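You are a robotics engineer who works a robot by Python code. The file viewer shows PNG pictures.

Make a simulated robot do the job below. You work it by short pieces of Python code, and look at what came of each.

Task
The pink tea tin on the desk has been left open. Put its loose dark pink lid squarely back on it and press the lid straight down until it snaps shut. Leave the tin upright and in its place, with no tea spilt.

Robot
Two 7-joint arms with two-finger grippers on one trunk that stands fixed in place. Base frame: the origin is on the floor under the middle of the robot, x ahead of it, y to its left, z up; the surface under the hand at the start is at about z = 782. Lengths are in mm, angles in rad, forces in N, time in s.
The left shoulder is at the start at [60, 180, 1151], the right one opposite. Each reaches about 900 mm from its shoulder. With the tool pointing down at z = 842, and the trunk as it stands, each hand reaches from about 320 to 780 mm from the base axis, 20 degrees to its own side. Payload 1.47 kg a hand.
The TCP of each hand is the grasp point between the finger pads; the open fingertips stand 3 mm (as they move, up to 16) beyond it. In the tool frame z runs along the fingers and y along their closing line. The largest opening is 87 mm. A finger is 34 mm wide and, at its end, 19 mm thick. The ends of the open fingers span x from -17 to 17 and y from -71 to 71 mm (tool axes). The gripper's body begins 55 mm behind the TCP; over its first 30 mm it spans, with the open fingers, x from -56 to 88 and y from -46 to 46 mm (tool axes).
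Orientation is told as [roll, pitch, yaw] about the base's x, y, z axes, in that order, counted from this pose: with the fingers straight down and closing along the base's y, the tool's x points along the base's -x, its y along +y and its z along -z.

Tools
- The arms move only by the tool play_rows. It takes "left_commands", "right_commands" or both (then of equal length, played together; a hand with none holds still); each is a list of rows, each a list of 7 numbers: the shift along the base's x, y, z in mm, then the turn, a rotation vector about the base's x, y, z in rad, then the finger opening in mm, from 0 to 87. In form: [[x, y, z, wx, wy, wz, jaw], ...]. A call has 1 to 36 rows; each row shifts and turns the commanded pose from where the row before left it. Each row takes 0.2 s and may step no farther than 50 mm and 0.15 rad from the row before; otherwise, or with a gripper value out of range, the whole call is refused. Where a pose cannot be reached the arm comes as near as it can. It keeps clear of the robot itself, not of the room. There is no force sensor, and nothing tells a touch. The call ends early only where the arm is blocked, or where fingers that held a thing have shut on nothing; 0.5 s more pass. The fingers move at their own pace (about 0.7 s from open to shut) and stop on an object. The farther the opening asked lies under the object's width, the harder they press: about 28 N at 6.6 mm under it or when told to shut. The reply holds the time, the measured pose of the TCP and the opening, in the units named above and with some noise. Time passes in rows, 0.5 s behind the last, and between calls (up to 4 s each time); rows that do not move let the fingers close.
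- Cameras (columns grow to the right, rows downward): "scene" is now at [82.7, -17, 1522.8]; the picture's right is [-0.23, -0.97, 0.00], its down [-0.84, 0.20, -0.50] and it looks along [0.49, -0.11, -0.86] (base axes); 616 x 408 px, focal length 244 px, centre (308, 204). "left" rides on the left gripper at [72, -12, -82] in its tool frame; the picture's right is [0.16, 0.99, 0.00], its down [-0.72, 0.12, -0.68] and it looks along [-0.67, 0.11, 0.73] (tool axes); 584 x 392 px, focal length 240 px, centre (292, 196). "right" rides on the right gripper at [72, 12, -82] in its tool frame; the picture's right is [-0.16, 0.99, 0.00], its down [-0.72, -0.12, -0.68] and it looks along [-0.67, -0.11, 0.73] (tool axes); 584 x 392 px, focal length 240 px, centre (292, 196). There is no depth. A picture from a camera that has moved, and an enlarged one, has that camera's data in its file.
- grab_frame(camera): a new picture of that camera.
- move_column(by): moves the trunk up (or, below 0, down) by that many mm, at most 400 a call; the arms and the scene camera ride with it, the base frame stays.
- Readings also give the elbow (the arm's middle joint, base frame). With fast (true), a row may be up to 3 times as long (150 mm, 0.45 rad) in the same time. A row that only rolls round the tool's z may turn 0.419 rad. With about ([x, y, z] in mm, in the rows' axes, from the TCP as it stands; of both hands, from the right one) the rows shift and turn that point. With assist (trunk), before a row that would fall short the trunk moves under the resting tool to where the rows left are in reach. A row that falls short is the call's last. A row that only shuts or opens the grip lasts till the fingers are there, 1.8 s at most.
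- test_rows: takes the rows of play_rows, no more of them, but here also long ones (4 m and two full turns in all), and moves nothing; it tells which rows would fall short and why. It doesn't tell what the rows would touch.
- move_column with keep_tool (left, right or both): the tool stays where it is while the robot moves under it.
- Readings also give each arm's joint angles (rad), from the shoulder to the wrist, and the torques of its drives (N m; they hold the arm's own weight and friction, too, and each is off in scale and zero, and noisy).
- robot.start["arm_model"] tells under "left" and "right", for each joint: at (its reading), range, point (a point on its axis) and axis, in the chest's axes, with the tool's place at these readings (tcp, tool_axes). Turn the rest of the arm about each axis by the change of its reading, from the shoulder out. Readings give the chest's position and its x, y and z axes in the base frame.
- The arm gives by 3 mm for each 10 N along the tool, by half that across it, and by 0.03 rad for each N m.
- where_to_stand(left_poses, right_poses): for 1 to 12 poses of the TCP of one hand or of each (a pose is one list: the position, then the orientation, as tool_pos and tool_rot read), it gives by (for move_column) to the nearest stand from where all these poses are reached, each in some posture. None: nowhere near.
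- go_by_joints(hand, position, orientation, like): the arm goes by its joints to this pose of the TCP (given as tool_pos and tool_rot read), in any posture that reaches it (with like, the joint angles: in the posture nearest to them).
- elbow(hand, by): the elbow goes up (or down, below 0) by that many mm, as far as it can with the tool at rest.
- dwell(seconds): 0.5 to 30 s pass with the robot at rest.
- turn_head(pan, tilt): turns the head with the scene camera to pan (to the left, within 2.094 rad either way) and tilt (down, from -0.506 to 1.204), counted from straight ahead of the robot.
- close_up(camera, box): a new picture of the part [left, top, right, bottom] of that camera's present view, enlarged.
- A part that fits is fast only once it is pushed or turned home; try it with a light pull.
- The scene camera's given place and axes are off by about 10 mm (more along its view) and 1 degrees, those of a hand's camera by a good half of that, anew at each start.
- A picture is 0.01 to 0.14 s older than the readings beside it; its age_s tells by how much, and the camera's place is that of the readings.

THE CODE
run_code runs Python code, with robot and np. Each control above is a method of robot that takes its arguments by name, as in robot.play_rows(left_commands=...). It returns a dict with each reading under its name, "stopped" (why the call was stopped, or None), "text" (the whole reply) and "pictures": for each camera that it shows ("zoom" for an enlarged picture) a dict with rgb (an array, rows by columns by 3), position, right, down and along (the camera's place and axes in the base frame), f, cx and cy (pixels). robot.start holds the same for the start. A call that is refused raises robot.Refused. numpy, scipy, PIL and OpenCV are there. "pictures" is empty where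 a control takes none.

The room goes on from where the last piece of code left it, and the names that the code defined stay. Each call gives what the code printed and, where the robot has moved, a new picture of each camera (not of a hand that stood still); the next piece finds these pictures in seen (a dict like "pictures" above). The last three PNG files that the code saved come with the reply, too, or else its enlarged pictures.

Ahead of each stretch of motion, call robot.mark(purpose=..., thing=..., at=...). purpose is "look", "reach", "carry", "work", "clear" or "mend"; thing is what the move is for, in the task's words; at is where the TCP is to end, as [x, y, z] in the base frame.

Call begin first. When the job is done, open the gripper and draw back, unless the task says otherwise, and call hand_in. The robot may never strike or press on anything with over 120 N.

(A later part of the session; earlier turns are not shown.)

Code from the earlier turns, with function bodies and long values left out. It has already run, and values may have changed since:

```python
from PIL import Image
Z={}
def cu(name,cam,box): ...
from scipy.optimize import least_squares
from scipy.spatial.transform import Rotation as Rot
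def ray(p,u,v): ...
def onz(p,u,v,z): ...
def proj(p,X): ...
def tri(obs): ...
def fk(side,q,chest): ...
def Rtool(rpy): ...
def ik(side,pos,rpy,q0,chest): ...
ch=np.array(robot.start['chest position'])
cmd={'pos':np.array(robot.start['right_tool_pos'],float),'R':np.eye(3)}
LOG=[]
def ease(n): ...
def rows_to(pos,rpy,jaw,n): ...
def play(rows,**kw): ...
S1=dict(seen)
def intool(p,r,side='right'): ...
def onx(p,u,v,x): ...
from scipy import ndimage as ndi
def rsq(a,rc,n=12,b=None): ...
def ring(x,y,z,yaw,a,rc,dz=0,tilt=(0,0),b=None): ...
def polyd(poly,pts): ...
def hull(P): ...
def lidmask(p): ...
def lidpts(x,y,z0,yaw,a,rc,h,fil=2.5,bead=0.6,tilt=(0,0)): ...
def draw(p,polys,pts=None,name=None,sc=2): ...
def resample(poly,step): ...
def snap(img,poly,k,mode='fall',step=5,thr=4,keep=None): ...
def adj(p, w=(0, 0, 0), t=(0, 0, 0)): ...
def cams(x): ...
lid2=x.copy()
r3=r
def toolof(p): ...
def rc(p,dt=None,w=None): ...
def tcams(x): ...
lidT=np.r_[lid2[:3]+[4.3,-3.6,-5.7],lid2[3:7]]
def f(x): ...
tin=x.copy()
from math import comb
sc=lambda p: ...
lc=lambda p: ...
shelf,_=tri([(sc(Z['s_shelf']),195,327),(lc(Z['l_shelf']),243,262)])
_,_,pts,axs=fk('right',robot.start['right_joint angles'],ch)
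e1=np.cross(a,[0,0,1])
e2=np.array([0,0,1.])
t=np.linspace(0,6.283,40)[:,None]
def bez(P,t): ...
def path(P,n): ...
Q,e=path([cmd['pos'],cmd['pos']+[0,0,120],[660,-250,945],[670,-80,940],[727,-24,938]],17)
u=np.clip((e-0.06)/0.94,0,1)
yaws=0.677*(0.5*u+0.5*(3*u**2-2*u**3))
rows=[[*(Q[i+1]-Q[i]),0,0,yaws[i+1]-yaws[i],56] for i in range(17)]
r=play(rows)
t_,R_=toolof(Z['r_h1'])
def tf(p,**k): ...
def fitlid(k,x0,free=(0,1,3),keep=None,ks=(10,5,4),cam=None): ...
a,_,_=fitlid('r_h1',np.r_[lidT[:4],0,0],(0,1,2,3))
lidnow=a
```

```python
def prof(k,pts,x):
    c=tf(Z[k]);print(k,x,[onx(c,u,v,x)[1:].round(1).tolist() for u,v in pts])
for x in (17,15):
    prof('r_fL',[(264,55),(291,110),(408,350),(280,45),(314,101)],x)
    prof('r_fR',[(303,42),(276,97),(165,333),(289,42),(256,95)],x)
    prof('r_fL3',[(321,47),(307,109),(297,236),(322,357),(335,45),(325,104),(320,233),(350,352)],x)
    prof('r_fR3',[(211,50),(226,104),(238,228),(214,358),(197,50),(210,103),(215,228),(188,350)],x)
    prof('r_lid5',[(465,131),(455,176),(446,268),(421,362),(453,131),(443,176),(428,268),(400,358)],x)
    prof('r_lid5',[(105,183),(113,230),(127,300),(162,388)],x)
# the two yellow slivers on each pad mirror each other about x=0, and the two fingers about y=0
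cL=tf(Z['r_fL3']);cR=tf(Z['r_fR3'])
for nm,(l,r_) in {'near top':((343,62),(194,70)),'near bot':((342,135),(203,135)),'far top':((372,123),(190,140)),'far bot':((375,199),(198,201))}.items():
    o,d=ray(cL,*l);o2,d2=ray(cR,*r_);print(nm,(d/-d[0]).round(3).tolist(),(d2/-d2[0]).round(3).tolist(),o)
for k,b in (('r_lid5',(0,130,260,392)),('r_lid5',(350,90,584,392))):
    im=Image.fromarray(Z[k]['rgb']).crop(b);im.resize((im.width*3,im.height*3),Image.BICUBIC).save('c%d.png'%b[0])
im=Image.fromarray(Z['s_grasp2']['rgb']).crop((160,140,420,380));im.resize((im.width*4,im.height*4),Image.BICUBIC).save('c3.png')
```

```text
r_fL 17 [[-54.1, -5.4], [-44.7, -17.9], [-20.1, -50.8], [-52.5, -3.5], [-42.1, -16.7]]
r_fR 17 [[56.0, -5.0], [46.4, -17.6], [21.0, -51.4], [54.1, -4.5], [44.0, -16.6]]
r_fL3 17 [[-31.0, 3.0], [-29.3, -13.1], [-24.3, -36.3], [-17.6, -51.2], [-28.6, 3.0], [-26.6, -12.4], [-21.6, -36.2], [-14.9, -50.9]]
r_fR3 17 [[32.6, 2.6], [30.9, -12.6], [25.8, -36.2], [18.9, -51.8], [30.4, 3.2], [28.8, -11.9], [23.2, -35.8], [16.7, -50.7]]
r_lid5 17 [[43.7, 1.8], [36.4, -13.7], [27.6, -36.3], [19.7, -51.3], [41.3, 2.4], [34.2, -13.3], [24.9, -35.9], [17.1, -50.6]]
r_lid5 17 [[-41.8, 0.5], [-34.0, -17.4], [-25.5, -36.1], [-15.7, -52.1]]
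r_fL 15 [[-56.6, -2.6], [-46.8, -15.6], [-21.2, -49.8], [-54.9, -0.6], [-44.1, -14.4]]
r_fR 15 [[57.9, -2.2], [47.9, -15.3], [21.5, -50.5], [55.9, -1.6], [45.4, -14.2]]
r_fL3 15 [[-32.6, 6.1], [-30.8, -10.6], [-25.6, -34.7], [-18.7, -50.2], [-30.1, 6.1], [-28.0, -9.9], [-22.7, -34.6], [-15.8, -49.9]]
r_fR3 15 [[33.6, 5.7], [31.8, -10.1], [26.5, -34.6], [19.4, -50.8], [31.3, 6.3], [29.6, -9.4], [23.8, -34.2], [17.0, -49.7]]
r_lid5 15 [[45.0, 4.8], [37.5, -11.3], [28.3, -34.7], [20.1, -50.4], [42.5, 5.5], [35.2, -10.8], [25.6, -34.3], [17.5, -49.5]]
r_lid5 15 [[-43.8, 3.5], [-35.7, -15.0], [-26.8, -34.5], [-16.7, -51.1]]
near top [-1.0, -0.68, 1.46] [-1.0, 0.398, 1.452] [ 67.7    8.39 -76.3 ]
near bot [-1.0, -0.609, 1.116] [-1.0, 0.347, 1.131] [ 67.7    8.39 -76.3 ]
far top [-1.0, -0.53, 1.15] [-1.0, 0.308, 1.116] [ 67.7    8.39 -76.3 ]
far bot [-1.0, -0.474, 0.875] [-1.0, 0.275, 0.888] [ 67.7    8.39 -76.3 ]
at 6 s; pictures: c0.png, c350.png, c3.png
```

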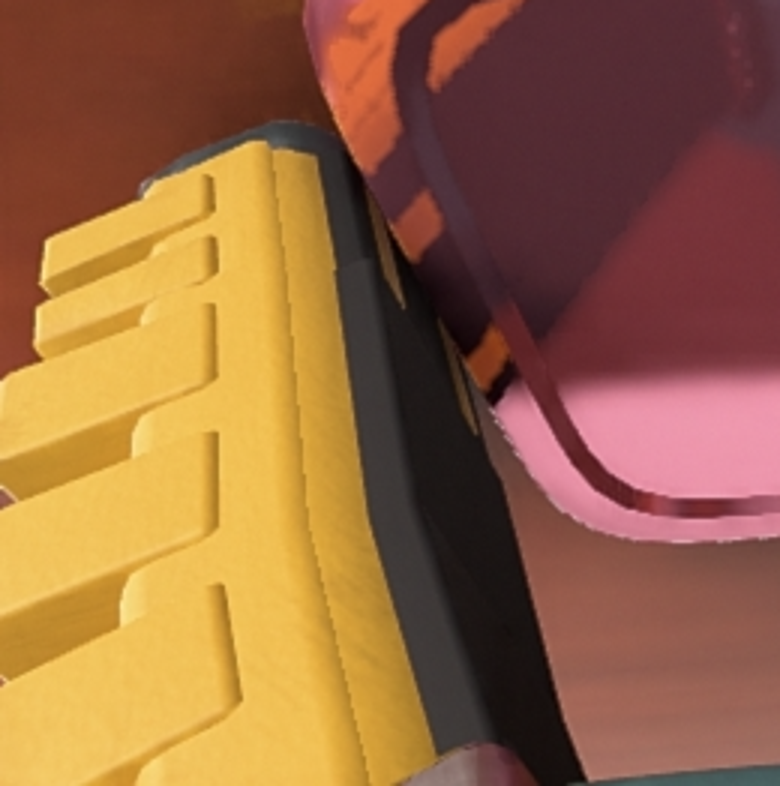

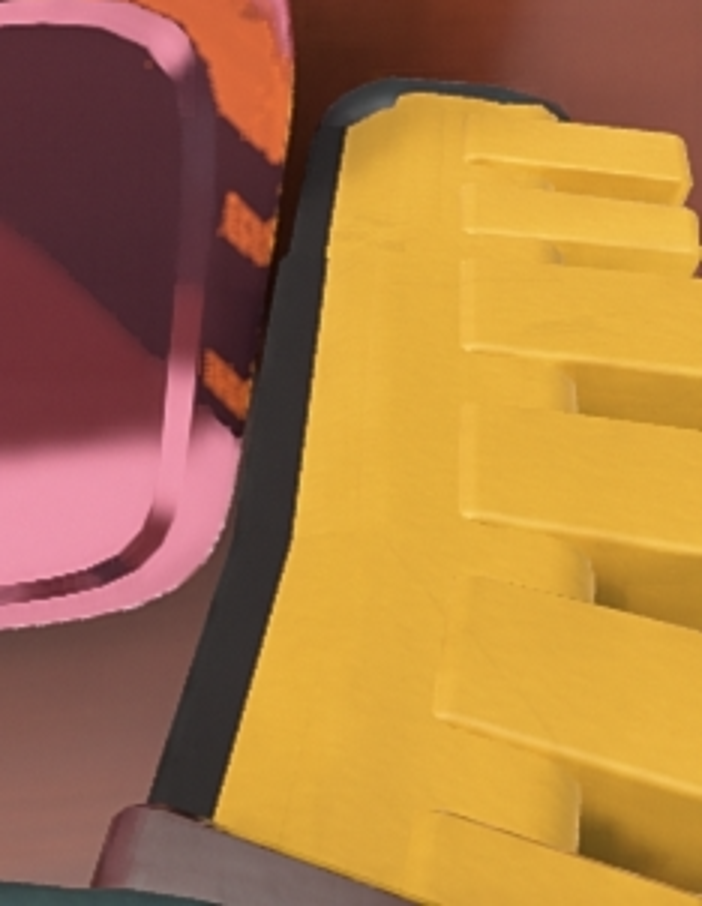

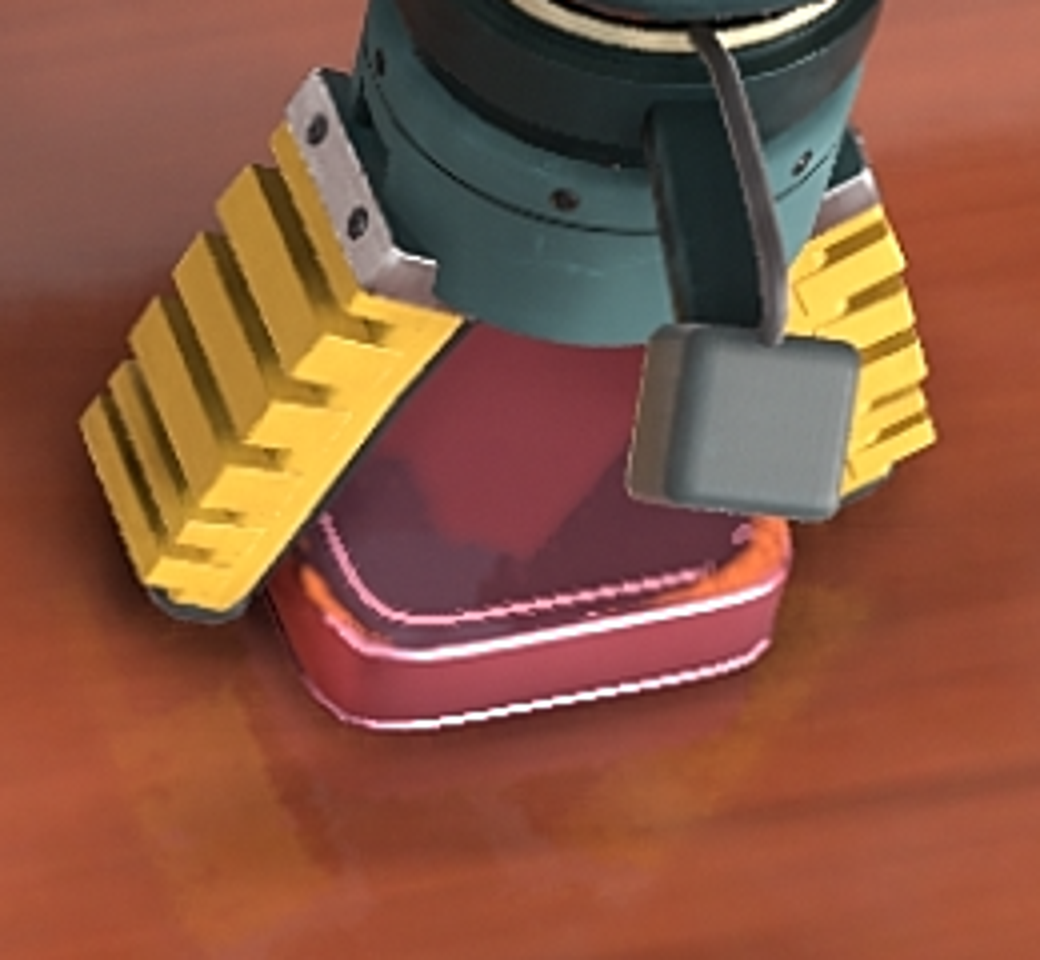

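```python
def angs(k,segs):
    c=tf(Z[k]);o=[]
    for a,b in segs:
        A=onx(c,*a,17);B=onx(c,*b,17);d=B-A;o.append(round(float(np.degrees(np.arctan2(-d[2],abs(d[1])))),1))
    print(k,o)
angs('r_fR',[((357,62),(472,88)),((347,95),(462,123)),((328,145),(475,180)),((304,217),(467,272)),((274,301),(465,388))])
angs('r_fR3',[((268,54),(354,54)),((280,84),(371,86)),((293,136),(415,139)),((308,212),(453,221)),((309,305),(496,356))])
g=lambda u,v:(350+u/3,90+v/3)
angs('r_lid5',[(g(465,158),g(690,172)),(g(463,229),g(698,248)),(g(463,347),g(700,380)),(g(460,515),g(700,560)),(g(437,715),g(700,795))])
for c_,r_ in LOG: print(r_['t'],{k:v['position'] for k,v in r_['pictures'].items()},r_['chest axes'],r_['left_tool_pos'])
print(r3['text'])
cu("r_tipL","right",[170,150,250,240])
cu("r_tipR","right",[355,122,455,222])
if 'right' in r3['pictures']:
    Z['r_c']=r3['pictures']['right'];Image.fromarray(Z['r_c']['rgb']).crop((80,60,540,360)).resize((1380,900),Image.BICUBIC).save('c4.png')
```

```text
r_fR [41.6, 39.9, 34.2, 37.2, 39.4]
r_fR3 [14.9, 15.7, 13.4, 13.6, 26.2]
r_lid5 [22.0, 21.9, 24.5, 24.3, 28.5]
2.2 {} [[1.0, 0.0, 0.0], [0.0, 1.0, 0.0], [0.0, 0.0, 1.0]] [542.2, 128.6, 1123.1]
3.6 {} [[1.0, 0.0, 0.0], [0.0, 1.0, 0.0], [0.0, 0.0, 1.0]] [542.1, 128.5, 1123.1]
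4.6 {} [[1.0, 0.0, 0.0003], [0.0, 1.0, -0.0001], [-0.0003, 0.0001, 1.0]] [541.9, 128.7, 1123.1]
5.8 {} [[1.0, 0.0, 0.0001], [0.0, 1.0, 0.0], [-0.0001, 0.0, 1.0]] [542.1, 128.6, 1123.0]
t: 4.6
left_tool_pos: [541.9, 128.7, 1123.1]
left_tool_rot: [0.0, 0.0, 0.0]
left_grip_width: 86.8
left_joint angles: [-0.227, 0.478, -0.017, 1.724, -0.387, 1.049, 0.424]
left_joint torques: [-5.23, -15.56, 3.03, -5.85, 0.1, -0.06, 0.08]
left_elbow: [255.4, 243.5, 1454.5]
right_tool_pos: [670.0, -351.6, 797.6]
right_tool_rot: [0.0, -0.002, -0.001]
right_grip_width: 70.3
right_joint angles: [0.305, 1.248, -0.079, 0.972, -0.347, 0.836, -0.103]
right_joint torques: [-7.87, -24.07, 1.95, -6.3, 0.02, -0.2, -0.1]
right_elbow: [398.9, -308.3, 1187.6]
right joints allow a turn about the tool's z of: [3.665, -3.142]
trunk travel left (down, up): [-150.0, 80.0]
chest position: [29.0, 1.5, 1150.6]
chest axes: [[1.0, 0.0, 0.0003], [0.0, 1.0, -0.0001], [-0.0003, 0.0001, 1.0]]
head pan, tilt: [-0.229, 1.042]
r_tipL {'position': array([ 595.5, -331.8,  930.6]), 'right': array([0.13, 0.99, 0.  ]), 'down': array([ 0.73, -0.09,  0.68]), 'along': array([ 0.68, -0.09, -0.73]), 'f': 1047.2, 'cx': 649.2, 'cy': 200.4, 'age_s': 0.031, 'rgb': (392, 584, 3)}
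r_tipR {'position': array([ 595.5, -331.8,  930.6]), 'right': array([0.13, 0.99, 0.  ]), 'down': array([ 0.73, -0.09,  0.68]), 'along': array([ 0.68, -0.09, -0.73]), 'f': 942.5, 'cx': -151.0, 'cy': 290.1, 'age_s': 0.031, 'rgb': (392, 584, 3)}
at 6 s; pictures: r_tipL.png, r_tipR.png
```

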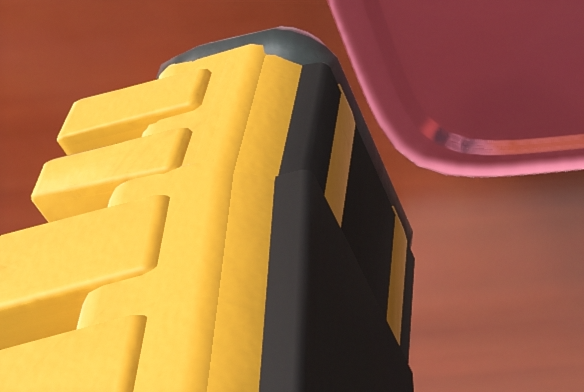

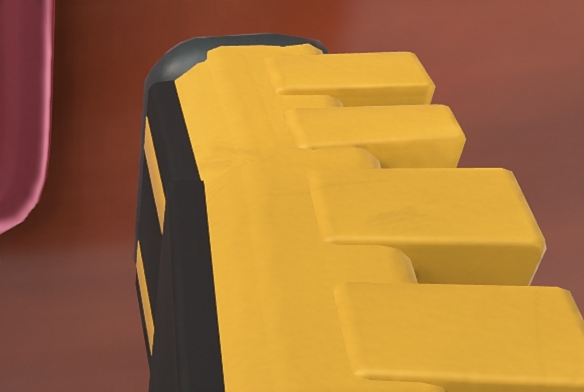

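```python
def play(rows,**kw):
    rows=[[float(x) for x in r] for r in rows]
    r=robot.play_rows(right_commands=rows,**kw)
    for q in rows:
        cmd['pos']=cmd['pos']+q[:3];cmd['R']=Rot.from_rotvec(q[3:6]).as_matrix()@cmd['R']
    g=robot.grab_frame(camera='right')['pictures']['right'];t,R=toolof(g);r['g']=g
    if r['stopped']: cmd['pos']=t.copy();cmd['R']=Rot.from_euler('xyz',r['right_tool_rot']).as_matrix()
    LOG.append((cmd['pos'].copy(),r))
    print('cmd',cmd['pos'],Rot.from_matrix(cmd['R']).as_euler('xyz').round(4).tolist(),'| by camera',t,'stopped',r['stopped'])
    print('  ',*[f"{k.replace('right_','')}: {r.get(k)}" for k in ('t','right_tool_pos','right_tool_rot','right_grip_width','right_joint torques','chest position')])
    return r
robot.mark(purpose="mend",thing="dark pink lid",at=[670,-351,805])
r=play(rows_to([669.6,-350.8,804.5],[0,0,-0.002],78,6))
Z['g0']=r['g'];a,_,_=fitlid('g0',lidnow,(0,1,2,3),ks=(6,3,3))
r=play([[0,0,0,0,0,0,63]])
Z['g1']=r['g'];a,_,_=fitlid('g1',lidnow,(0,1,2,3),ks=(6,3,3))
cu("r_cL","right",[150,130,260,250])
cu("r_cR","right",[345,105,455,225])
cu("s_grasp3","scene",[332,128,385,175])
```

```text
cmd [ 669.6 -350.8  804.5] [0.0, 0.0, -0.002] | by camera [ 669.22 -350.9   805.55] stopped None
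   t: 7.3 tool_pos: [670.3, -350.3, 805.7] tool_rot: [0.0, 0.0, 0.002] grip_width: 79.2 joint torques: [-8.25, -25.74, 2.4, -6.91, 0.0, -0.02, -0.13] chest position: [29.4, 1.4, 1150.5]
g0 [669.362, -350.763, 782.97, -0.002, 0.0, 0.0] 0.47
cmd [ 669.6 -350.8  804.5] [0.0, 0.0, -0.002] | by camera [ 668.76 -350.55  806.55] stopped None
   t: 8.4 tool_pos: [669.9, -350.9, 807.5] tool_rot: [-0.001, -0.002, -0.005] grip_width: 65.8 joint torques: [-7.65, -22.5, 1.91, -6.51, 0.04, -0.22, -0.1] chest position: [29.0, 1.6, 1150.6]
g1 [668.992, -350.098, 782.058, -0.005, 0.0, 0.0] 0.26
r_cL {'position': array([ 596.7, -337.9,  888.4]), 'right': array([ 0.16,  0.99, -0.  ]), 'down': array([ 0.72, -0.12,  0.68]), 'along': array([ 0.67, -0.11, -0.73]), 'f': 785.4, 'cx': 576.2, 'cy': 215.6, 'age_s': 0.027, 'rgb': (392, 584, 3)}
r_cR {'position': array([ 596.7, -337.9,  888.4]), 'right': array([ 0.16,  0.99, -0.  ]), 'down': array([ 0.72, -0.12,  0.68]), 'along': array([ 0.67, -0.11, -0.73]), 'f': 785.4, 'cx': -60.8, 'cy': 297.3, 'age_s': 0.027, 'rgb': (392, 584, 3)}
s_grasp3 {'position': array([  82.2,  -16.8, 1522.9]), 'right': array([-0.23, -0.97,  0.  ]), 'down': array([-0.84,  0.2 , -0.5 ]), 'along': array([ 0.49, -0.11, -0.86]), 'f': 2121.8, 'cx': -130.4, 'cy': 659.7, 'age_s': 0.028, 'rgb': (408, 616, 3)}
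at 8 s; pictures: scene, right, r_cL.png, r_cR.png, s_grasp3.png
```

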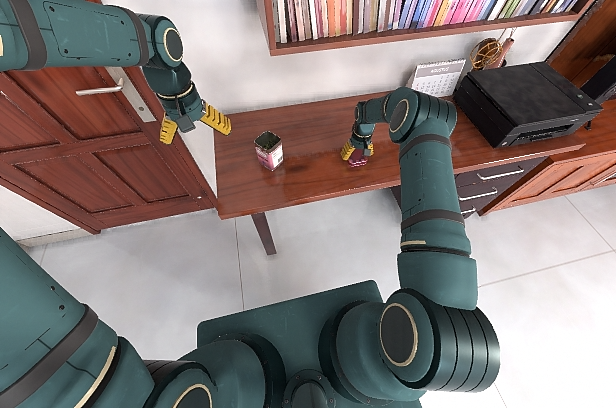

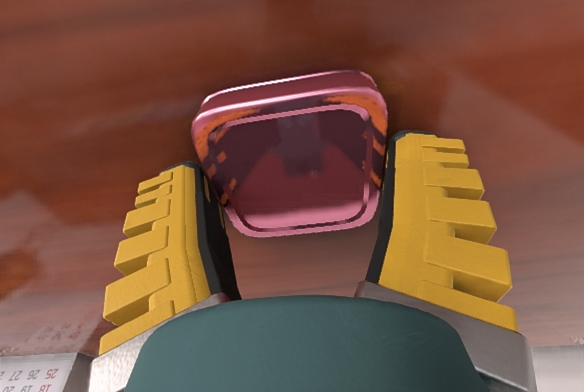

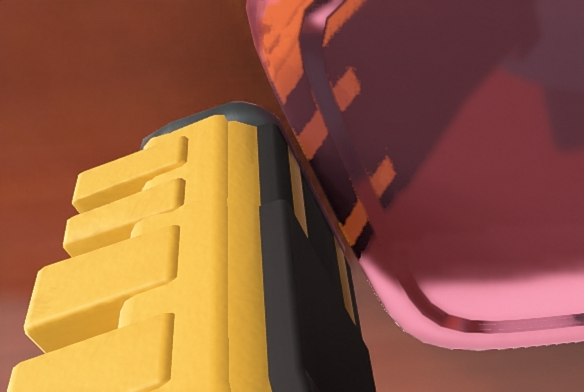

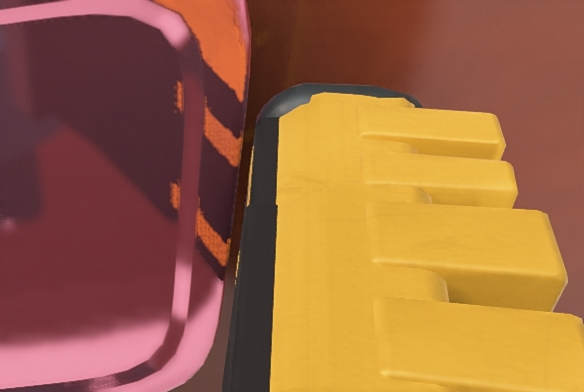

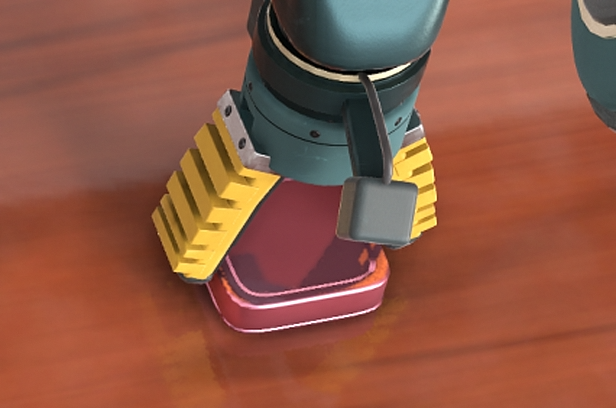

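```python
def dwell(s):
    r=robot.dwell(seconds=s);g=robot.grab_frame(camera='right')['pictures']['right'];r['g']=g
    print('by camera',toolof(g)[0],*[f"{k.replace('right_','')}: {r.get(k)}" for k in ('t','right_tool_rot','right_grip_width','right_joint torques','chest position')]);return r
for i in range(2):
    r=dwell(0.5);Z['g2']=r['g'];fitlid('g2',lidnow,(0,1,2,3),ks=(6,3,3))
```

```text
by camera [ 668.79 -350.55  806.47] t: 8.9 tool_rot: [-0.001, -0.002, -0.005] grip_width: 65.8 joint torques: [-7.58, -23.05, 2.2, -6.16, 0.07, -0.15, -0.15] chest position: [28.9, 1.6, 1150.5]
g2 [669.036, -350.076, 781.963, -0.005, 0.0, 0.0] 0.26
by camera [ 668.8  -350.55  806.48] t: 9.4 tool_rot: [-0.001, -0.002, -0.005] grip_width: 65.8 joint torques: [-7.91, -23.05, 2.08, -6.34, 0.09, -0.21, -0.09] chest position: [28.9, 1.6, 1150.5]
g2 [669.041, -350.077, 781.982, -0.004, 0.0, 0.0] 0.29
at 9 s; pictures: scene
```

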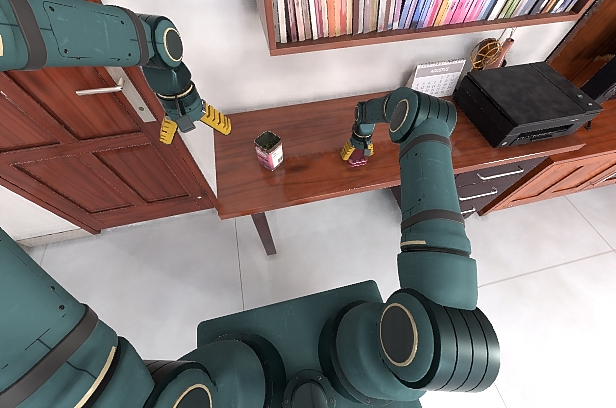

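```python
robot.mark(purpose="carry",thing="dark pink lid",at=[727,-24,918])
r=play([[0,0,1.5,0,0,0,63],[0,0,2.5,0,0,0,63],[0,0,2,0,0,0,63]])
Z['g3']=r['g'];a,_,_=fitlid('g3',lidnow+[0,0,2,0,0,0],(0,1,2,3),ks=(8,4,3))
cu("r_cL2","right",[150,130,260,250])
cu("r_cR2","right",[345,105,455,225])
cu("s_grasp4","scene",[332,128,385,175])
```

```text
cmd [ 669.15 -350.85  811.66] [-0.001, -0.002, -0.005] | by camera [ 669.15 -350.85  811.66] stopped stopped in row 3 (right hand): the held thing left the tool; the commanded pose is now the measured one
   t: 11.4 tool_pos: [670.6, -350.7, 812.8] tool_rot: [-0.001, -0.002, -0.005] grip_width: 78.0 joint torques: [-7.87, -24.8, 2.35, -7.17, 0.07, -0.03, -0.12] chest position: [29.3, 1.4, 1150.5]
g3 [669.381, -350.528, 782.23, -0.004, 0.0, 0.0] 0.27
r_cL2 {'position': array([ 597.4, -338.4,  893.7]), 'right': array([ 0.16,  0.99, -0.  ]), 'down': array([ 0.72, -0.12,  0.68]), 'along': array([ 0.67, -0.11, -0.73]), 'f': 785.4, 'cx': 576.2, 'cy': 215.6, 'age_s': 0.045, 'rgb': (392, 584, 3)}
r_cR2 {'position': array([ 597.4, -338.4,  893.7]), 'right': array([ 0.16,  0.99, -0.  ]), 'down': array([ 0.72, -0.12,  0.68]), 'along': array([ 0.67, -0.11, -0.73]), 'f': 785.4, 'cx': -60.8, 'cy': 297.3, 'age_s': 0.045, 'rgb': (392, 584, 3)}
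s_grasp4 {'position': array([  82.7,  -17. , 1522.8]), 'right': array([-0.23, -0.97,  0.  ]), 'down': array([-0.84,  0.2 , -0.5 ]), 'along': array([ 0.49, -0.11, -0.86]), 'f': 2121.8, 'cx': -130.4, 'cy': 659.7, 'age_s': 0.046, 'rgb': (408, 616, 3)}
at 12 s; pictures: scene, right, r_cL2.png, r_cR2.png, s_grasp4.png
```

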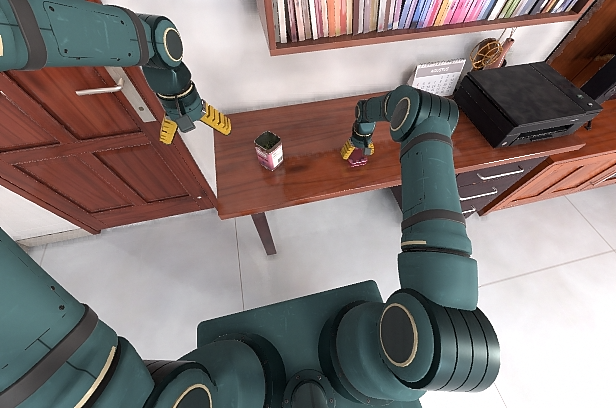

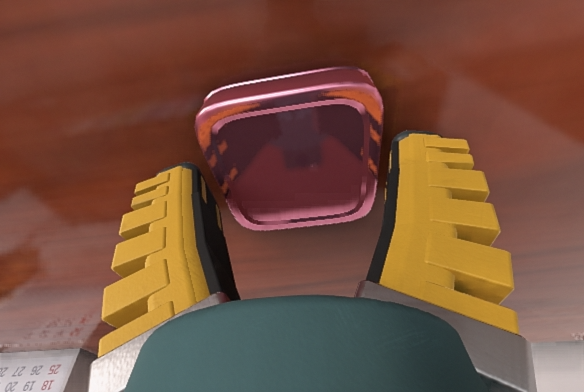

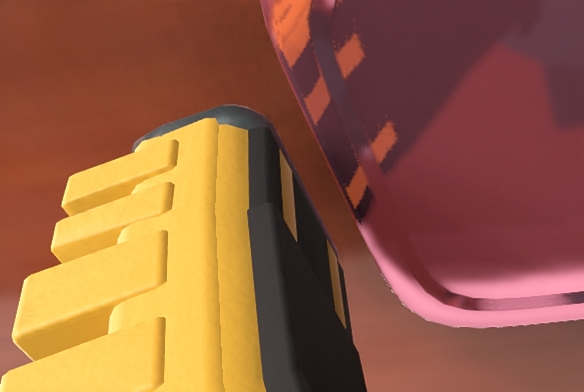

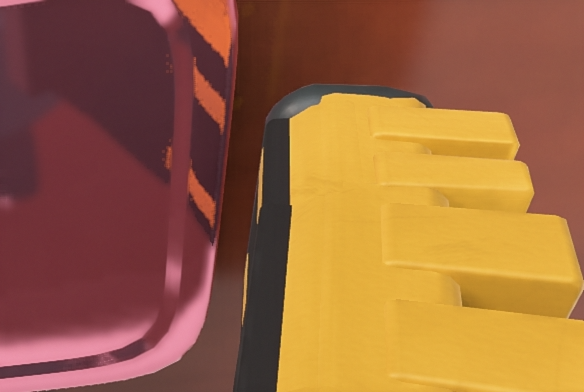

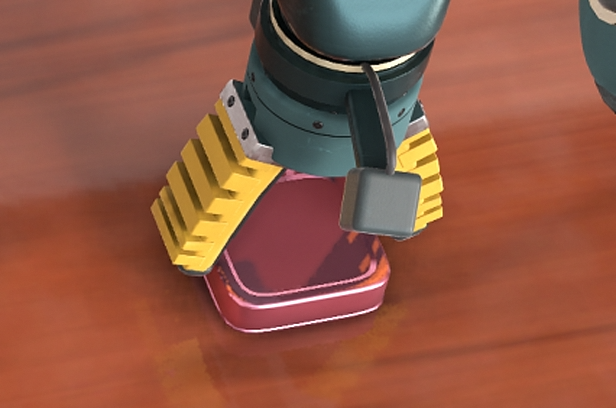

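```python
print(r['text'])
q=robot.test_rows(right_commands=[[0,0,0,0,0,0,63]]);print({k:v for k,v in q.items() if k!='pictures'})
q=robot.grab_frame(camera='right');print({k:v for k,v in q.items() if k!='pictures'})
Image.fromarray(np.vstack([r['g']['rgb'],q['pictures']['right']['rgb'],Z['g0']['rgb']])).save('cmp.png')
print([m for m in dir(robot) if not m.startswith('_')])
print(LOG[-2][1]['text'])
```

```text
t: 11.4
left_tool_pos: [542.2, 128.5, 1123.0]
left_tool_rot: [0.0, 0.0, 0.0]
left_grip_width: 86.8
left_joint angles: [-0.227, 0.478, -0.017, 1.724, -0.387, 1.051, 0.424]
left_joint torques: [-5.41, -14.94, 3.37, -5.71, 0.07, -0.06, 0.02]
left_elbow: [255.4, 243.5, 1454.5]
right_tool_pos: [670.6, -350.7, 812.8]
right_tool_rot: [-0.001, -0.002, -0.005]
right_grip_width: 78.0
right_joint angles: [0.293, 1.213, -0.086, 1.005, -0.342, 0.841, -0.096]
right_joint torques: [-7.87, -24.8, 2.35, -7.17, 0.07, -0.03, -0.12]
right_elbow: [397.2, -310.7, 1200.2]
right joints allow a turn about the tool's z of: [3.665, -3.142]
trunk travel left (down, up): [-150.0, 80.0]
chest position: [29.3, 1.4, 1150.5]
chest axes: [[1.0, 0.0, 0.0], [0.0, 1.0, 0.0], [0.0, 0.0, 1.0]]
head pan, tilt: [-0.229, 1.042]
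stopped in row 3 (right hand): the held thing left the tool; the commanded pose is now the measured one
{'stopped': None, 'text': 'every row is in reach', 'every row is in reach': ''}
{'stopped': None, 'text': 'taken', 'taken': ''}
['Refused', 'start']
t: 8.4
left_tool_pos: [541.8, 128.6, 1123.1]
left_tool_rot: [0.0, 0.0, 0.0]
left_grip_width: 86.8
left_joint angles: [-0.227, 0.478, -0.017, 1.724, -0.387, 1.049, 0.424]
left_joint torques: [-4.94, -15.31, 3.1, -5.96, -0.01, 0.02, 0.02]
left_elbow: [255.4, 243.5, 1454.5]
right_tool_pos: [669.9, -350.9, 807.5]
right_tool_rot: [-0.001, -0.002, -0.005]
right_grip_width: 65.8
right_joint angles: [0.297, 1.225, -0.086, 0.995, -0.342, 0.838, -0.098]
right_joint torques: [-7.65, -22.5, 1.91, -6.51, 0.04, -0.22, -0.1]
right_elbow: [401.2, -308.3, 1194.7]
right joints allow a turn about the tool's z of: [3.665, -3.142]
trunk travel left (down, up): [-150.0, 80.0]
chest position: [29.0, 1.6, 1150.6]
chest axes: [[1.0, 0.0, 0.0003], [0.0, 1.0, -0.0001], [-0.0003, 0.0001, 1.0]]
head pan, tilt: [-0.229, 1.042]
at 12 s; pictures: scene, cmp.png
```

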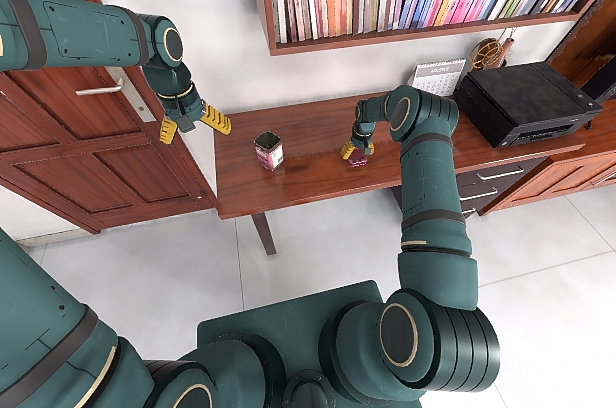

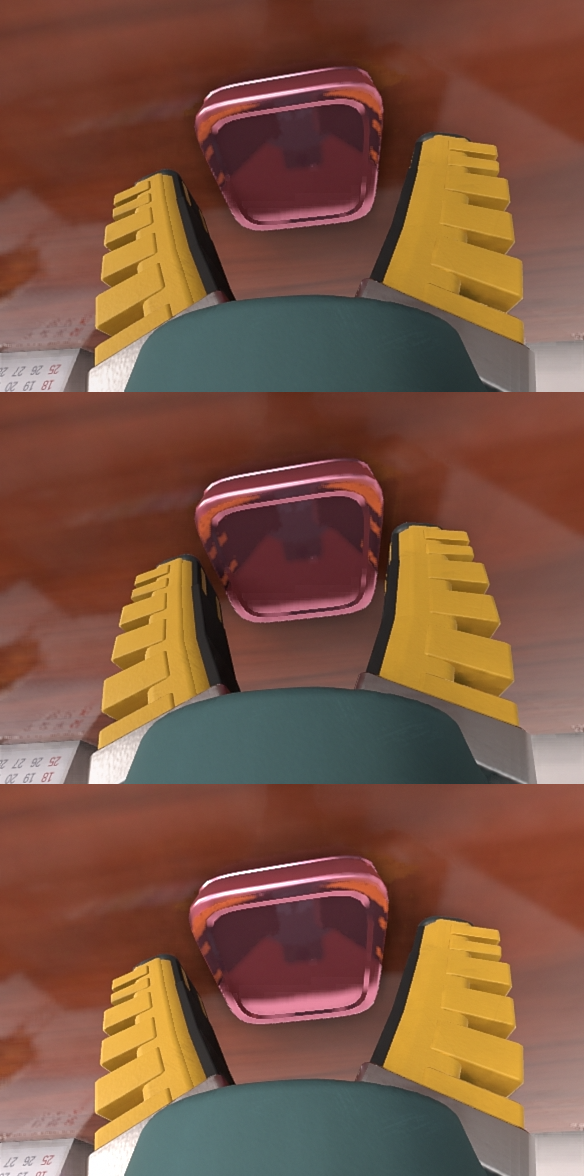

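```python
for i in range(2):
    r=dwell(0.5);print(r['stopped']);Z['g2']=r['g'];fitlid('g2',lidnow,(0,1,2,3),ks=(6,3,3))
Image.fromarray(r['g']['rgb']).save('now.png')
```

```text
by camera [ 669.27 -350.96  811.78] t: 12.1 tool_rot: [-0.001, -0.002, -0.005] grip_width: 64.4 joint torques: [-8.12, -25.93, 2.26, -7.09, 0.06, 0.02, -0.12] chest position: [29.3, 1.4, 1150.5]
None
g2 [669.443, -350.55, 782.178, -0.005, 0.0, 0.0] 0.26
by camera [ 669.28 -350.96  811.78] t: 12.6 tool_rot: [-0.001, -0.002, -0.005] grip_width: 64.4 joint torques: [-8.37, -25.48, 2.27, -6.84, 0.04, 0.05, -0.12] chest position: [29.3, 1.4, 1150.5]
None
g2 [669.446, -350.534, 782.132, -0.004, 0.0, 0.0] 0.28
at 13 s; pictures: scene, now.png
```

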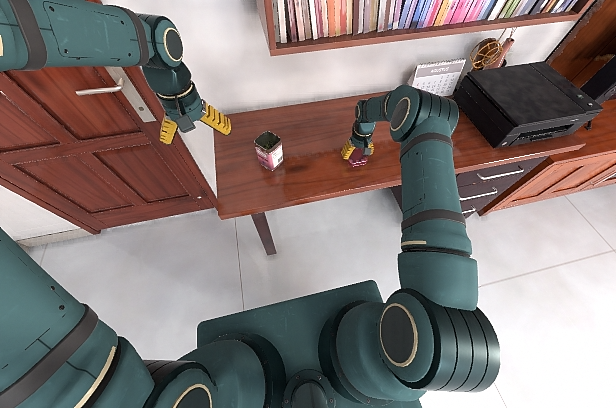

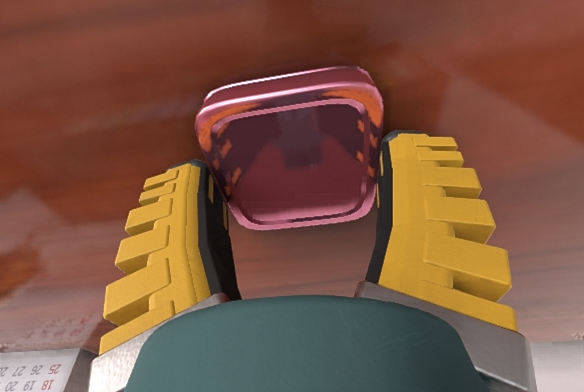

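```python
robot.mark(purpose="mend",thing="dark pink lid",at=[669,-351,805])
r=play([[0,0,-2.2,0,0,0,72],[0,0,-2.8,0,0,0,72],[0,0,-2.4,0,0,0,72]])
Z['g0']=r['g'];a,_,_=fitlid('g0',lidnow,(0,1,2,3),ks=(6,3,3))
r=play([[0,0,0,0,0,0,60]])
Z['g1']=r['g'];a,_,_=fitlid('g1',lidnow,(0,1,2,3),ks=(6,3,3))
r=dwell(0.5)
Z['g1']=r['g'];a,_,_=fitlid('g1',lidnow,(0,1,2,3),ks=(6,3,3))
cu("r_cL3","right",[150,130,260,250])
cu("r_cR3","right",[345,105,455,225])
```

```text
cmd [ 669.15 -350.85  804.26] [-0.001, -0.002, -0.005] | by camera [ 669.6  -350.91  804.87] stopped None
   t: 13.5 tool_pos: [670.0, -351.8, 805.3] tool_rot: [-0.001, -0.002, -0.005] grip_width: 73.3 joint torques: [-7.93, -25.76, 2.53, -7.15, 0.07, 0.01, -0.13] chest position: [29.2, 1.5, 1150.5]
g0 [669.248, -350.758, 782.405, -0.004, 0.0, 0.0] 0.27
cmd [ 669.15 -350.85  804.26] [-0.001, -0.002, -0.005] | by camera [ 669.41 -350.32  806.5 ] stopped None
   t: 14.9 tool_pos: [669.7, -350.5, 807.4] tool_rot: [-0.001, -0.003, -0.005] grip_width: 63.3 joint torques: [-7.76, -22.93, 2.13, -6.23, 0.07, -0.14, -0.13] chest position: [28.9, 1.6, 1150.5]
g1 [669.051, -349.913, 781.933, -0.006, 0.0, 0.0] 0.26
by camera [ 669.41 -350.32  806.5 ] t: 15.4 tool_rot: [-0.001, -0.003, -0.005] grip_width: 63.3 joint torques: [-7.62, -23.17, 1.98, -6.04, 0.08, -0.2, -0.13] chest position: [28.9, 1.6, 1150.5]
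g1 [669.048, -349.917, 781.941, -0.006, 0.0, 0.0] 0.26
r_cL3 {'position': array([ 597.3, -337.6,  888.3]), 'right': array([ 0.16,  0.99, -0.  ]), 'down': array([ 0.72, -0.12,  0.68]), 'along': array([ 0.67, -0.11, -0.73]), 'f': 785.4, 'cx': 576.2, 'cy': 215.6, 'age_s': 0.025, 'rgb': (392, 584, 3)}
r_cR3 {'position': array([ 597.3, -337.6,  888.3]), 'right': array([ 0.16,  0.99, -0.  ]), 'down': array([ 0.72, -0.12,  0.68]), 'along': array([ 0.67, -0.11, -0.73]), 'f': 785.4, 'cx': -60.8, 'cy': 297.3, 'age_s': 0.025, 'rgb': (392, 584, 3)}
at 15 s; pictures: scene, right, r_cL3.png, r_cR3.png
```

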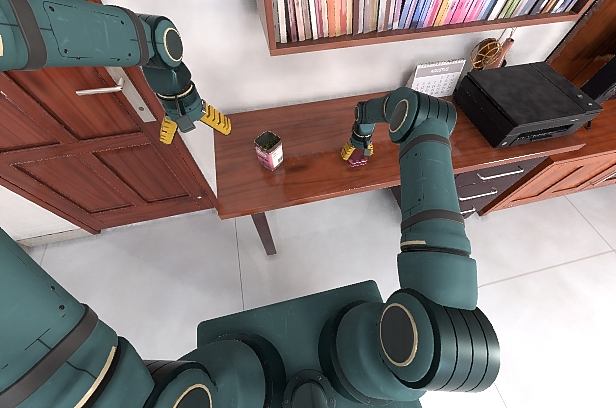

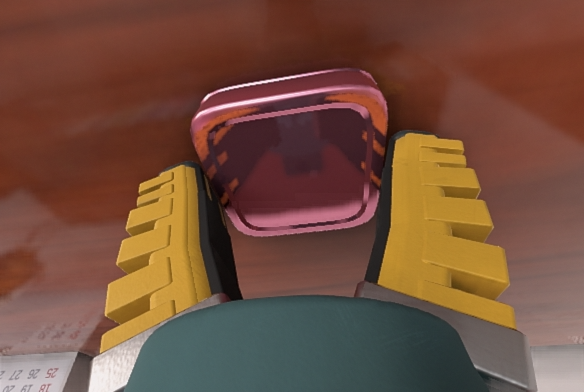

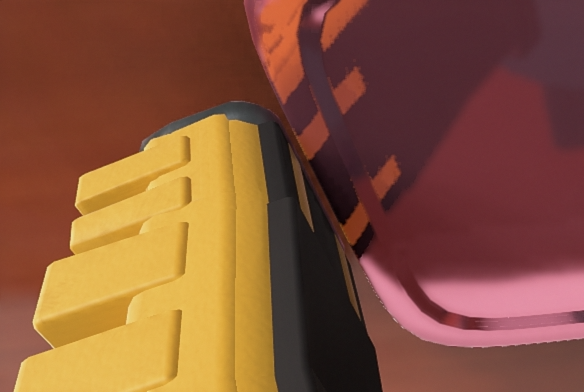

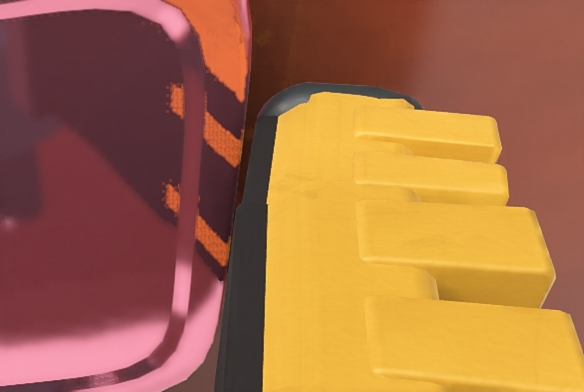

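```python
def boundary(p,side):
    c=tf(p);im=p['rgb'].astype(float);y=im[...,1]-0.5*im[...,2]
    ys=np.arange(10,66,0.1);zs=np.arange(-50,6,0.5);out=[]
    Y,Zz=np.meshgrid(side*ys,zs);uv=proj(c,np.c_[np.full(Y.size,15.5),Y.ravel(),Zz.ravel()])
    V=ndi.map_coordinates(y,[uv[:,1]-.5,uv[:,0]-.5],order=1,cval=np.nan).reshape(Y.shape)
    for z,v in zip(zs,V):
        i=np.where((v[:-1]<70)&(v[1:]>=70))[0];i=[j for j in i if j>12 and np.nanmin(v[j+8:j+50])>85 and v[j-10]<45]
        if i: out.append((ys[i[0]],z))
    return np.array(out)
def links(p):
    o=[]
    for side in(-1,1):
        B=boundary(p,side);row=[]
        ze=B[:,1].max()
        for lo,hi in((-49,-37.5),(-32,ze-18.5),(ze-13,ze-1.5)):
            m=(B[:,1]>=lo)&(B[:,1]<=hi)
            row.append(np.degrees(np.arctan(np.polyfit(B[m,1],B[m,0],1)[0])) if m.sum()>4 else np.nan)
        o.append(row+[ze])
    return np.array(o)
import warnings;warnings.simplefilter('ignore')
items=[('open 87',S1['right']),('grip1 70.3',Z['r_lid5']),('free57 L',Z['r_fL3']),('free57 R',Z['r_fR3']),('free 64.4',Z['g2'])]+[('t%.1f %.1f'%(r_['t'],r_['right_grip_width']),r_['g']) for c_,r_ in LOG if 'g' in r_]
for n,p in items:
    try: print(n,links(p).round(1).tolist())
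    except Exception as e:
        side=-1 if n.endswith('L') else 1;B=boundary(p,side);ze=B[:,1].max()
        print(n,[round(float(np.degrees(np.arctan(np.polyfit(B[(B[:,1]>=lo)&(B[:,1]<=hi),1],B[(B[:,1]>=lo)&(B[:,1]<=hi),0],1)[0]))),1) for lo,hi in((-49,-37.5),(-32,ze-18.5),(ze-13,ze-1.5))])
```

```text
open 87 [36.9, 37.3, 37.2]
grip1 70.3 [[28.2, 22.7, 24.6, 5.0], [28.4, 22.7, 24.4, 5.0]]
free57 L [24.4, 12.2, 6.7]
free57 R [24.4, 12.2, 6.6]
free 64.4 [[26.7, 17.5, 13.2, 5.5], [26.8, 17.1, 12.6, 5.0]]
t7.3 79.2 [[32.9, 29.1, 27.8, 2.0], [32.9, 29.1, 27.4, 2.0]]
t8.4 65.8 [[27.0, 18.8, 19.3, 5.5], [26.9, 18.8, 18.9, 5.5]]
t11.4 78.0 [[32.5, 28.5, 26.9, 2.0], [32.6, 28.6, 26.6, 2.0]]
t13.5 73.3 [[30.2, 24.2, 21.8, 4.0], [30.5, 24.2, 21.3, 3.5]]
t14.9 63.3 [[25.6, 17.9, 21.5, 5.5], [25.7, 17.9, 21.6, 5.5]]
at 15 s; pictures: none, as the robot has not moved
```

```python
robot.mark(purpose="carry",thing="dark pink lid",at=[727,-24,918])
r=play([[0,0,3,0,0,0,60],[0,0,3.5,0,0,0,60],[0,0,3.5,0,0,0,60]])
Z['g3']=r['g']
for dz in (0,7): a,_,_=fitlid('g3',lidnow+[0,0,dz,0,0,0],(0,1,2,3),ks=(8,4,3))
print(links(r['g']).round(1).tolist())
cu("r_cL4","right",[150,130,260,250])
cu("r_cR4","right",[345,105,455,225])
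cu("s_grasp5","scene",[332,128,385,175])
```

```text
cmd [ 669.87 -350.47  814.63] [-0.002, -0.005, -0.004] | by camera [ 669.87 -350.47  814.63] stopped stopped in row 3 (right hand): the held thing left the tool; the commanded pose is now the measured one
   t: 16.8 tool_pos: [669.9, -350.1, 816.1] tool_rot: [-0.002, -0.005, -0.004] grip_width: 53.3 joint torques: [-7.59, -24.53, 2.33, -6.48, 0.03, -0.06, -0.1] chest position: [29.2, 1.4, 1150.5]
g3 [669.775, -352.293, 782.51, -0.005, 0.0, 0.0] 0.27
g3 [669.767, -352.293, 782.515, -0.005, 0.0, 0.0] 0.28
[[25.8, 16.2, 11.8, 5.5], [26.0, 16.4, 11.4, 5.5]]
r_cL4 {'position': array([ 597.6, -337.8,  896.3]), 'right': array([ 0.16,  0.99, -0.  ]), 'down': array([ 0.72, -0.12,  0.68]), 'along': array([ 0.67, -0.11, -0.73]), 'f': 785.4, 'cx': 576.2, 'cy': 215.6, 'age_s': 0.039, 'rgb': (392, 584, 3)}
r_cR4 {'position': array([ 597.6, -337.8,  896.3]), 'right': array([ 0.16,  0.99, -0.  ]), 'down': array([ 0.72, -0.12,  0.68]), 'along': array([ 0.67, -0.11, -0.73]), 'f': 785.4, 'cx': -60.8, 'cy': 297.3, 'age_s': 0.039, 'rgb': (392, 584, 3)}
s_grasp5 {'position': array([  82.8,  -17. , 1522.8]), 'right': array([-0.23, -0.97,  0.  ]), 'down': array([-0.84,  0.2 , -0.5 ]), 'along': array([ 0.49, -0.11, -0.86]), 'f': 2121.8, 'cx': -130.4, 'cy': 659.7, 'age_s': 0.04, 'rgb': (408, 616, 3)}
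at 17 s; pictures: scene, right, r_cL4.png, r_cR4.png, s_grasp5.png
```

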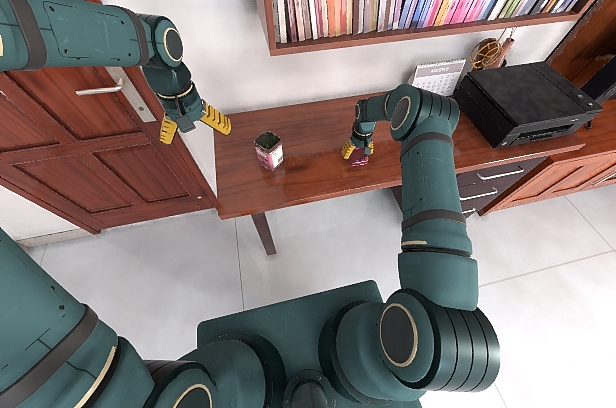

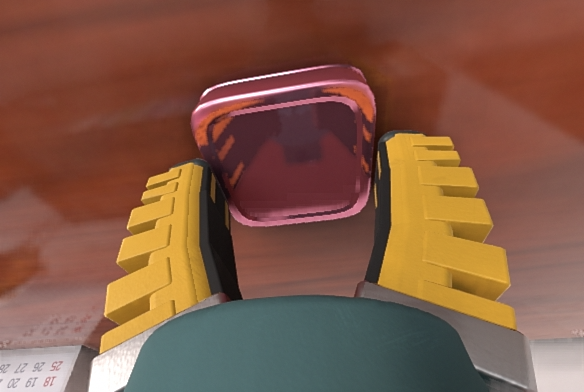

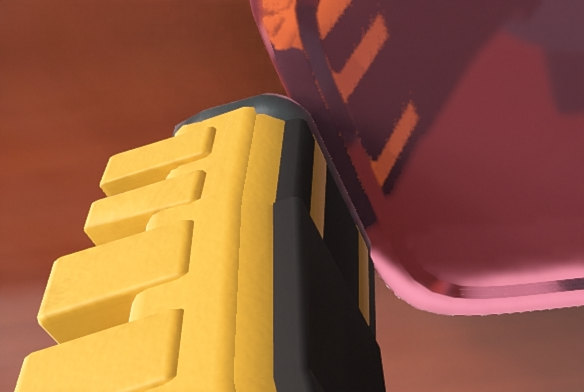

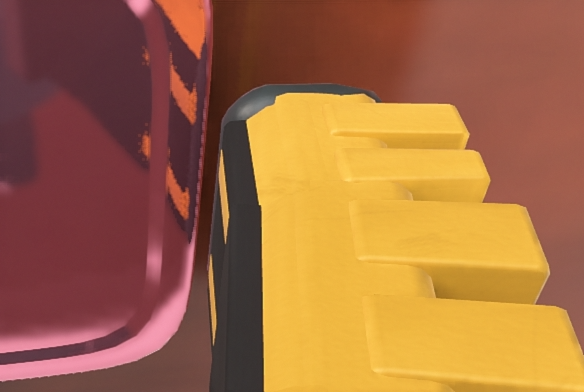

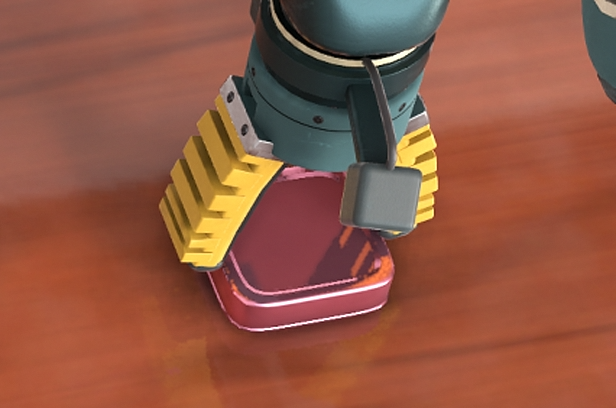

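```python
g=robot.grab_frame(camera='right')['pictures']['right'];Z['g4']=g
lidnow,_,_=fitlid('g4',a,(0,1,2,3),ks=(8,4,3));print(links(g).round(1).tolist(),toolof(g)[0])
cmdL={'pos':np.array([542.2,128.5,1123.0]),'R':np.eye(3)}
def E(rpy): return Rot.from_euler('xyz',rpy).as_matrix()
def longrows(c,poses):
    p=c['pos'].copy();R=c['R'].copy();o=[]
    for q,Rq,j in poses:
        o.append([float(v) for v in(*(np.array(q)-p),*Rot.from_matrix(Rq@R.T).as_rotvec(),j)]);p=np.array(q,float);R=Rq
    return o
psi=0.677+np.pi/4;dd=np.array([np.cos(psi),np.sin(psi),0])
for tau,D in ((0.2,54),(0.25,54),(0.25,50),(0.3,54)):
    RR=E([0,-tau,psi]);RL=E([0,-tau,psi-np.pi])
    cs=[(np.array([610,-180,850.]),80),(np.array([610,-180,802.]),70),(np.array([610,-180,802.]),D),(np.array([610,-180,935.]),D),(np.array([727,-24,935.]),D),(np.array([727,-24,897.]),D),(np.array([727,-24,897.]),75)]
    t=robot.test_rows(right_commands=longrows(cmd,[(c-k*dd,RR,28) for c,k in cs]),left_commands=longrows(cmdL,[(c+k*dd,RL,28) for c,k in cs]))
    print(tau,D,t['text'])
```

```text
g4 [669.772, -352.291, 782.512, -0.005, 0.0, 0.0] 0.28
[[25.7, 16.1, 11.8, 5.5], [26.0, 16.4, 11.4, 5.5]] [ 669.87 -350.47  814.63]
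0.2 54 every row is in reach
0.25 54 every row is in reach
0.25 50 every row is in reach
0.3 54 every row is in reach
at 17 s; pictures: scene
```

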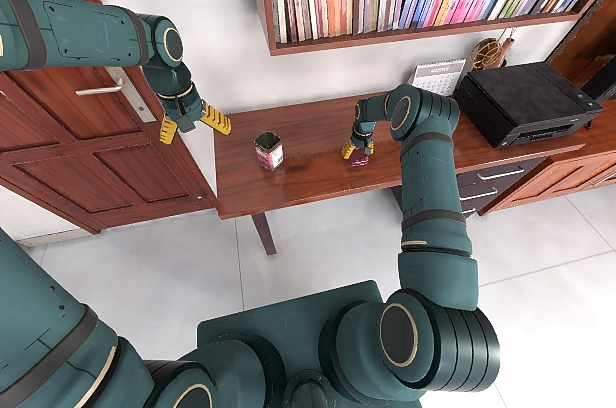

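```python
RR=E([0,-0.25,psi]);RL=E([0,-0.25,psi-np.pi])
for D in (45,35,20):
    cs=[(np.array([610,-180,850.]),80),(np.array([610,-180,802.]),D)]
    print(D,robot.test_rows(right_commands=longrows(cmd,[(c-k*dd,RR,28) for c,k in cs]),left_commands=longrows(cmdL,[(c+k*dd,RL,28) for c,k in cs]))['text'])
robot.mark(purpose="mend",thing="dark pink lid",at=[670,-353,801])
r=play([[0,0,0,0,0,0,76]]+rows_to([669.6,-352.7,800.5],[0,0,-0.003],76,3)+[[0,0,0,0,0,0,67]])
Z['g1']=r['g'];a,_,_=fitlid('g1',lidnow,(0,1,2,3),ks=(6,3,3));print(links(r['g']).round(1).tolist())
```

```text
45 every row is in reach
35 every row is in reach
20 every row is in reach
cmd [ 669.6 -352.7  800.5] [0.0, 0.0, -0.003] | by camera [ 669.67 -352.47  800.17] stopped None
   t: 19.5 tool_pos: [670.9, -352.6, 801.3] tool_rot: [-0.002, 0.001, -0.004] grip_width: 69.1 joint torques: [-8.2, -26.0, 2.29, -6.91, 0.01, -0.02, -0.1] chest position: [29.3, 1.4, 1150.5]
g1 [669.515, -352.002, 781.187, -0.004, 0.0, 0.0] 0.26
[[28.3, 21.7, 22.1, 5.0], [28.4, 21.5, 21.3, 5.0]]
at 20 s; pictures: scene, right
```

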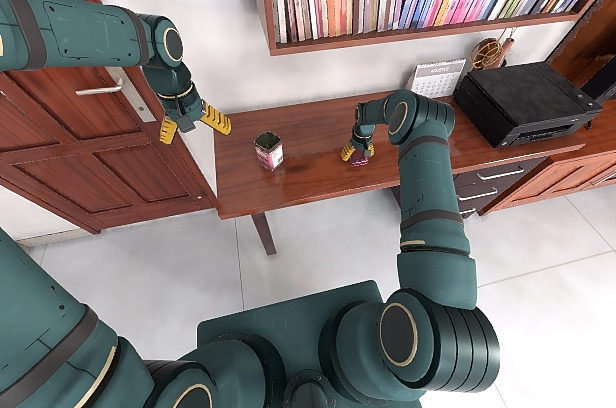

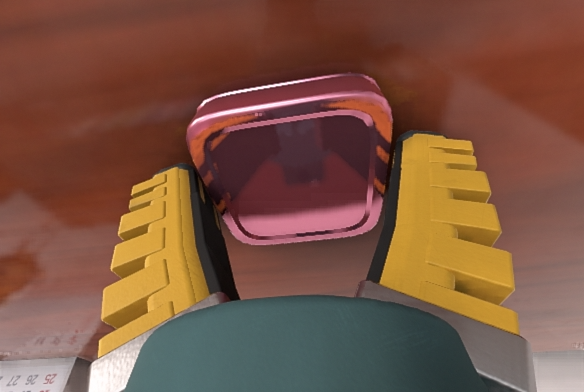

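```python
r=dwell(0.5);Z['g1']=r['g'];a,_,_=fitlid('g1',lidnow,(0,1,2,3),ks=(6,3,3));print(links(r['g']).round(1).tolist())
n=13;e=ease(n);th=0.68*e;Rr=290
Q=np.c_[cmd['pos'][0]-Rr*(1-np.cos(th)),cmd['pos'][1]+Rr*np.sin(th),np.full(n+1,cmd['pos'][2])]
rows=[[*(Q[i+1]-Q[i]),0,0,th[i+1]-th[i],67] for i in range(n)]
robot.mark(purpose="mend",thing="dark pink lid",at=[round(float(v)) for v in Q[-1]])
r=play(rows)
t_,R_=toolof(r['g'])
Z['g5']=r['g'];lidnow,_,_=fitlid('g5',[t_[0],t_[1],782,r['right_tool_rot'][2],0,0],(0,1,2,3),ks=(10,5,3));print(links(r['g']).round(1).tolist())
```

```text
by camera [ 669.67 -352.44  800.17] t: 20.0 tool_rot: [-0.002, 0.001, -0.004] grip_width: 69.1 joint torques: [-8.46, -25.31, 2.1, -7.0, 0.04, 0.0, -0.11] chest position: [29.3, 1.4, 1150.5]
g1 [669.512, -351.985, 781.19, -0.003, 0.0, 0.0] 0.26
[[28.3, 21.6, 22.4, 5.0], [28.4, 21.5, 21.9, 5.5]]
cmd [ 605.1  -170.35  800.5 ] [0.0, 0.0, 0.677] | by camera [ 605.1  -170.52  801.67] stopped None
   t: 23.0 tool_pos: [606.3, -170.1, 803.1] tool_rot: [-0.003, 0.001, 0.676] grip_width: 69.1 joint torques: [-7.27, -20.17, 4.02, -4.82, 0.3, 0.02, -0.15] chest position: [29.0, 1.5, 1150.5]
g5 [604.886, -170.248, 781.532, 0.671, 0.0, 0.0] 0.27
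[[28.0, 21.1, 21.3, 5.0], [28.7, 21.2, 20.2, 5.5]]
at 23 s; pictures: scene, right
```

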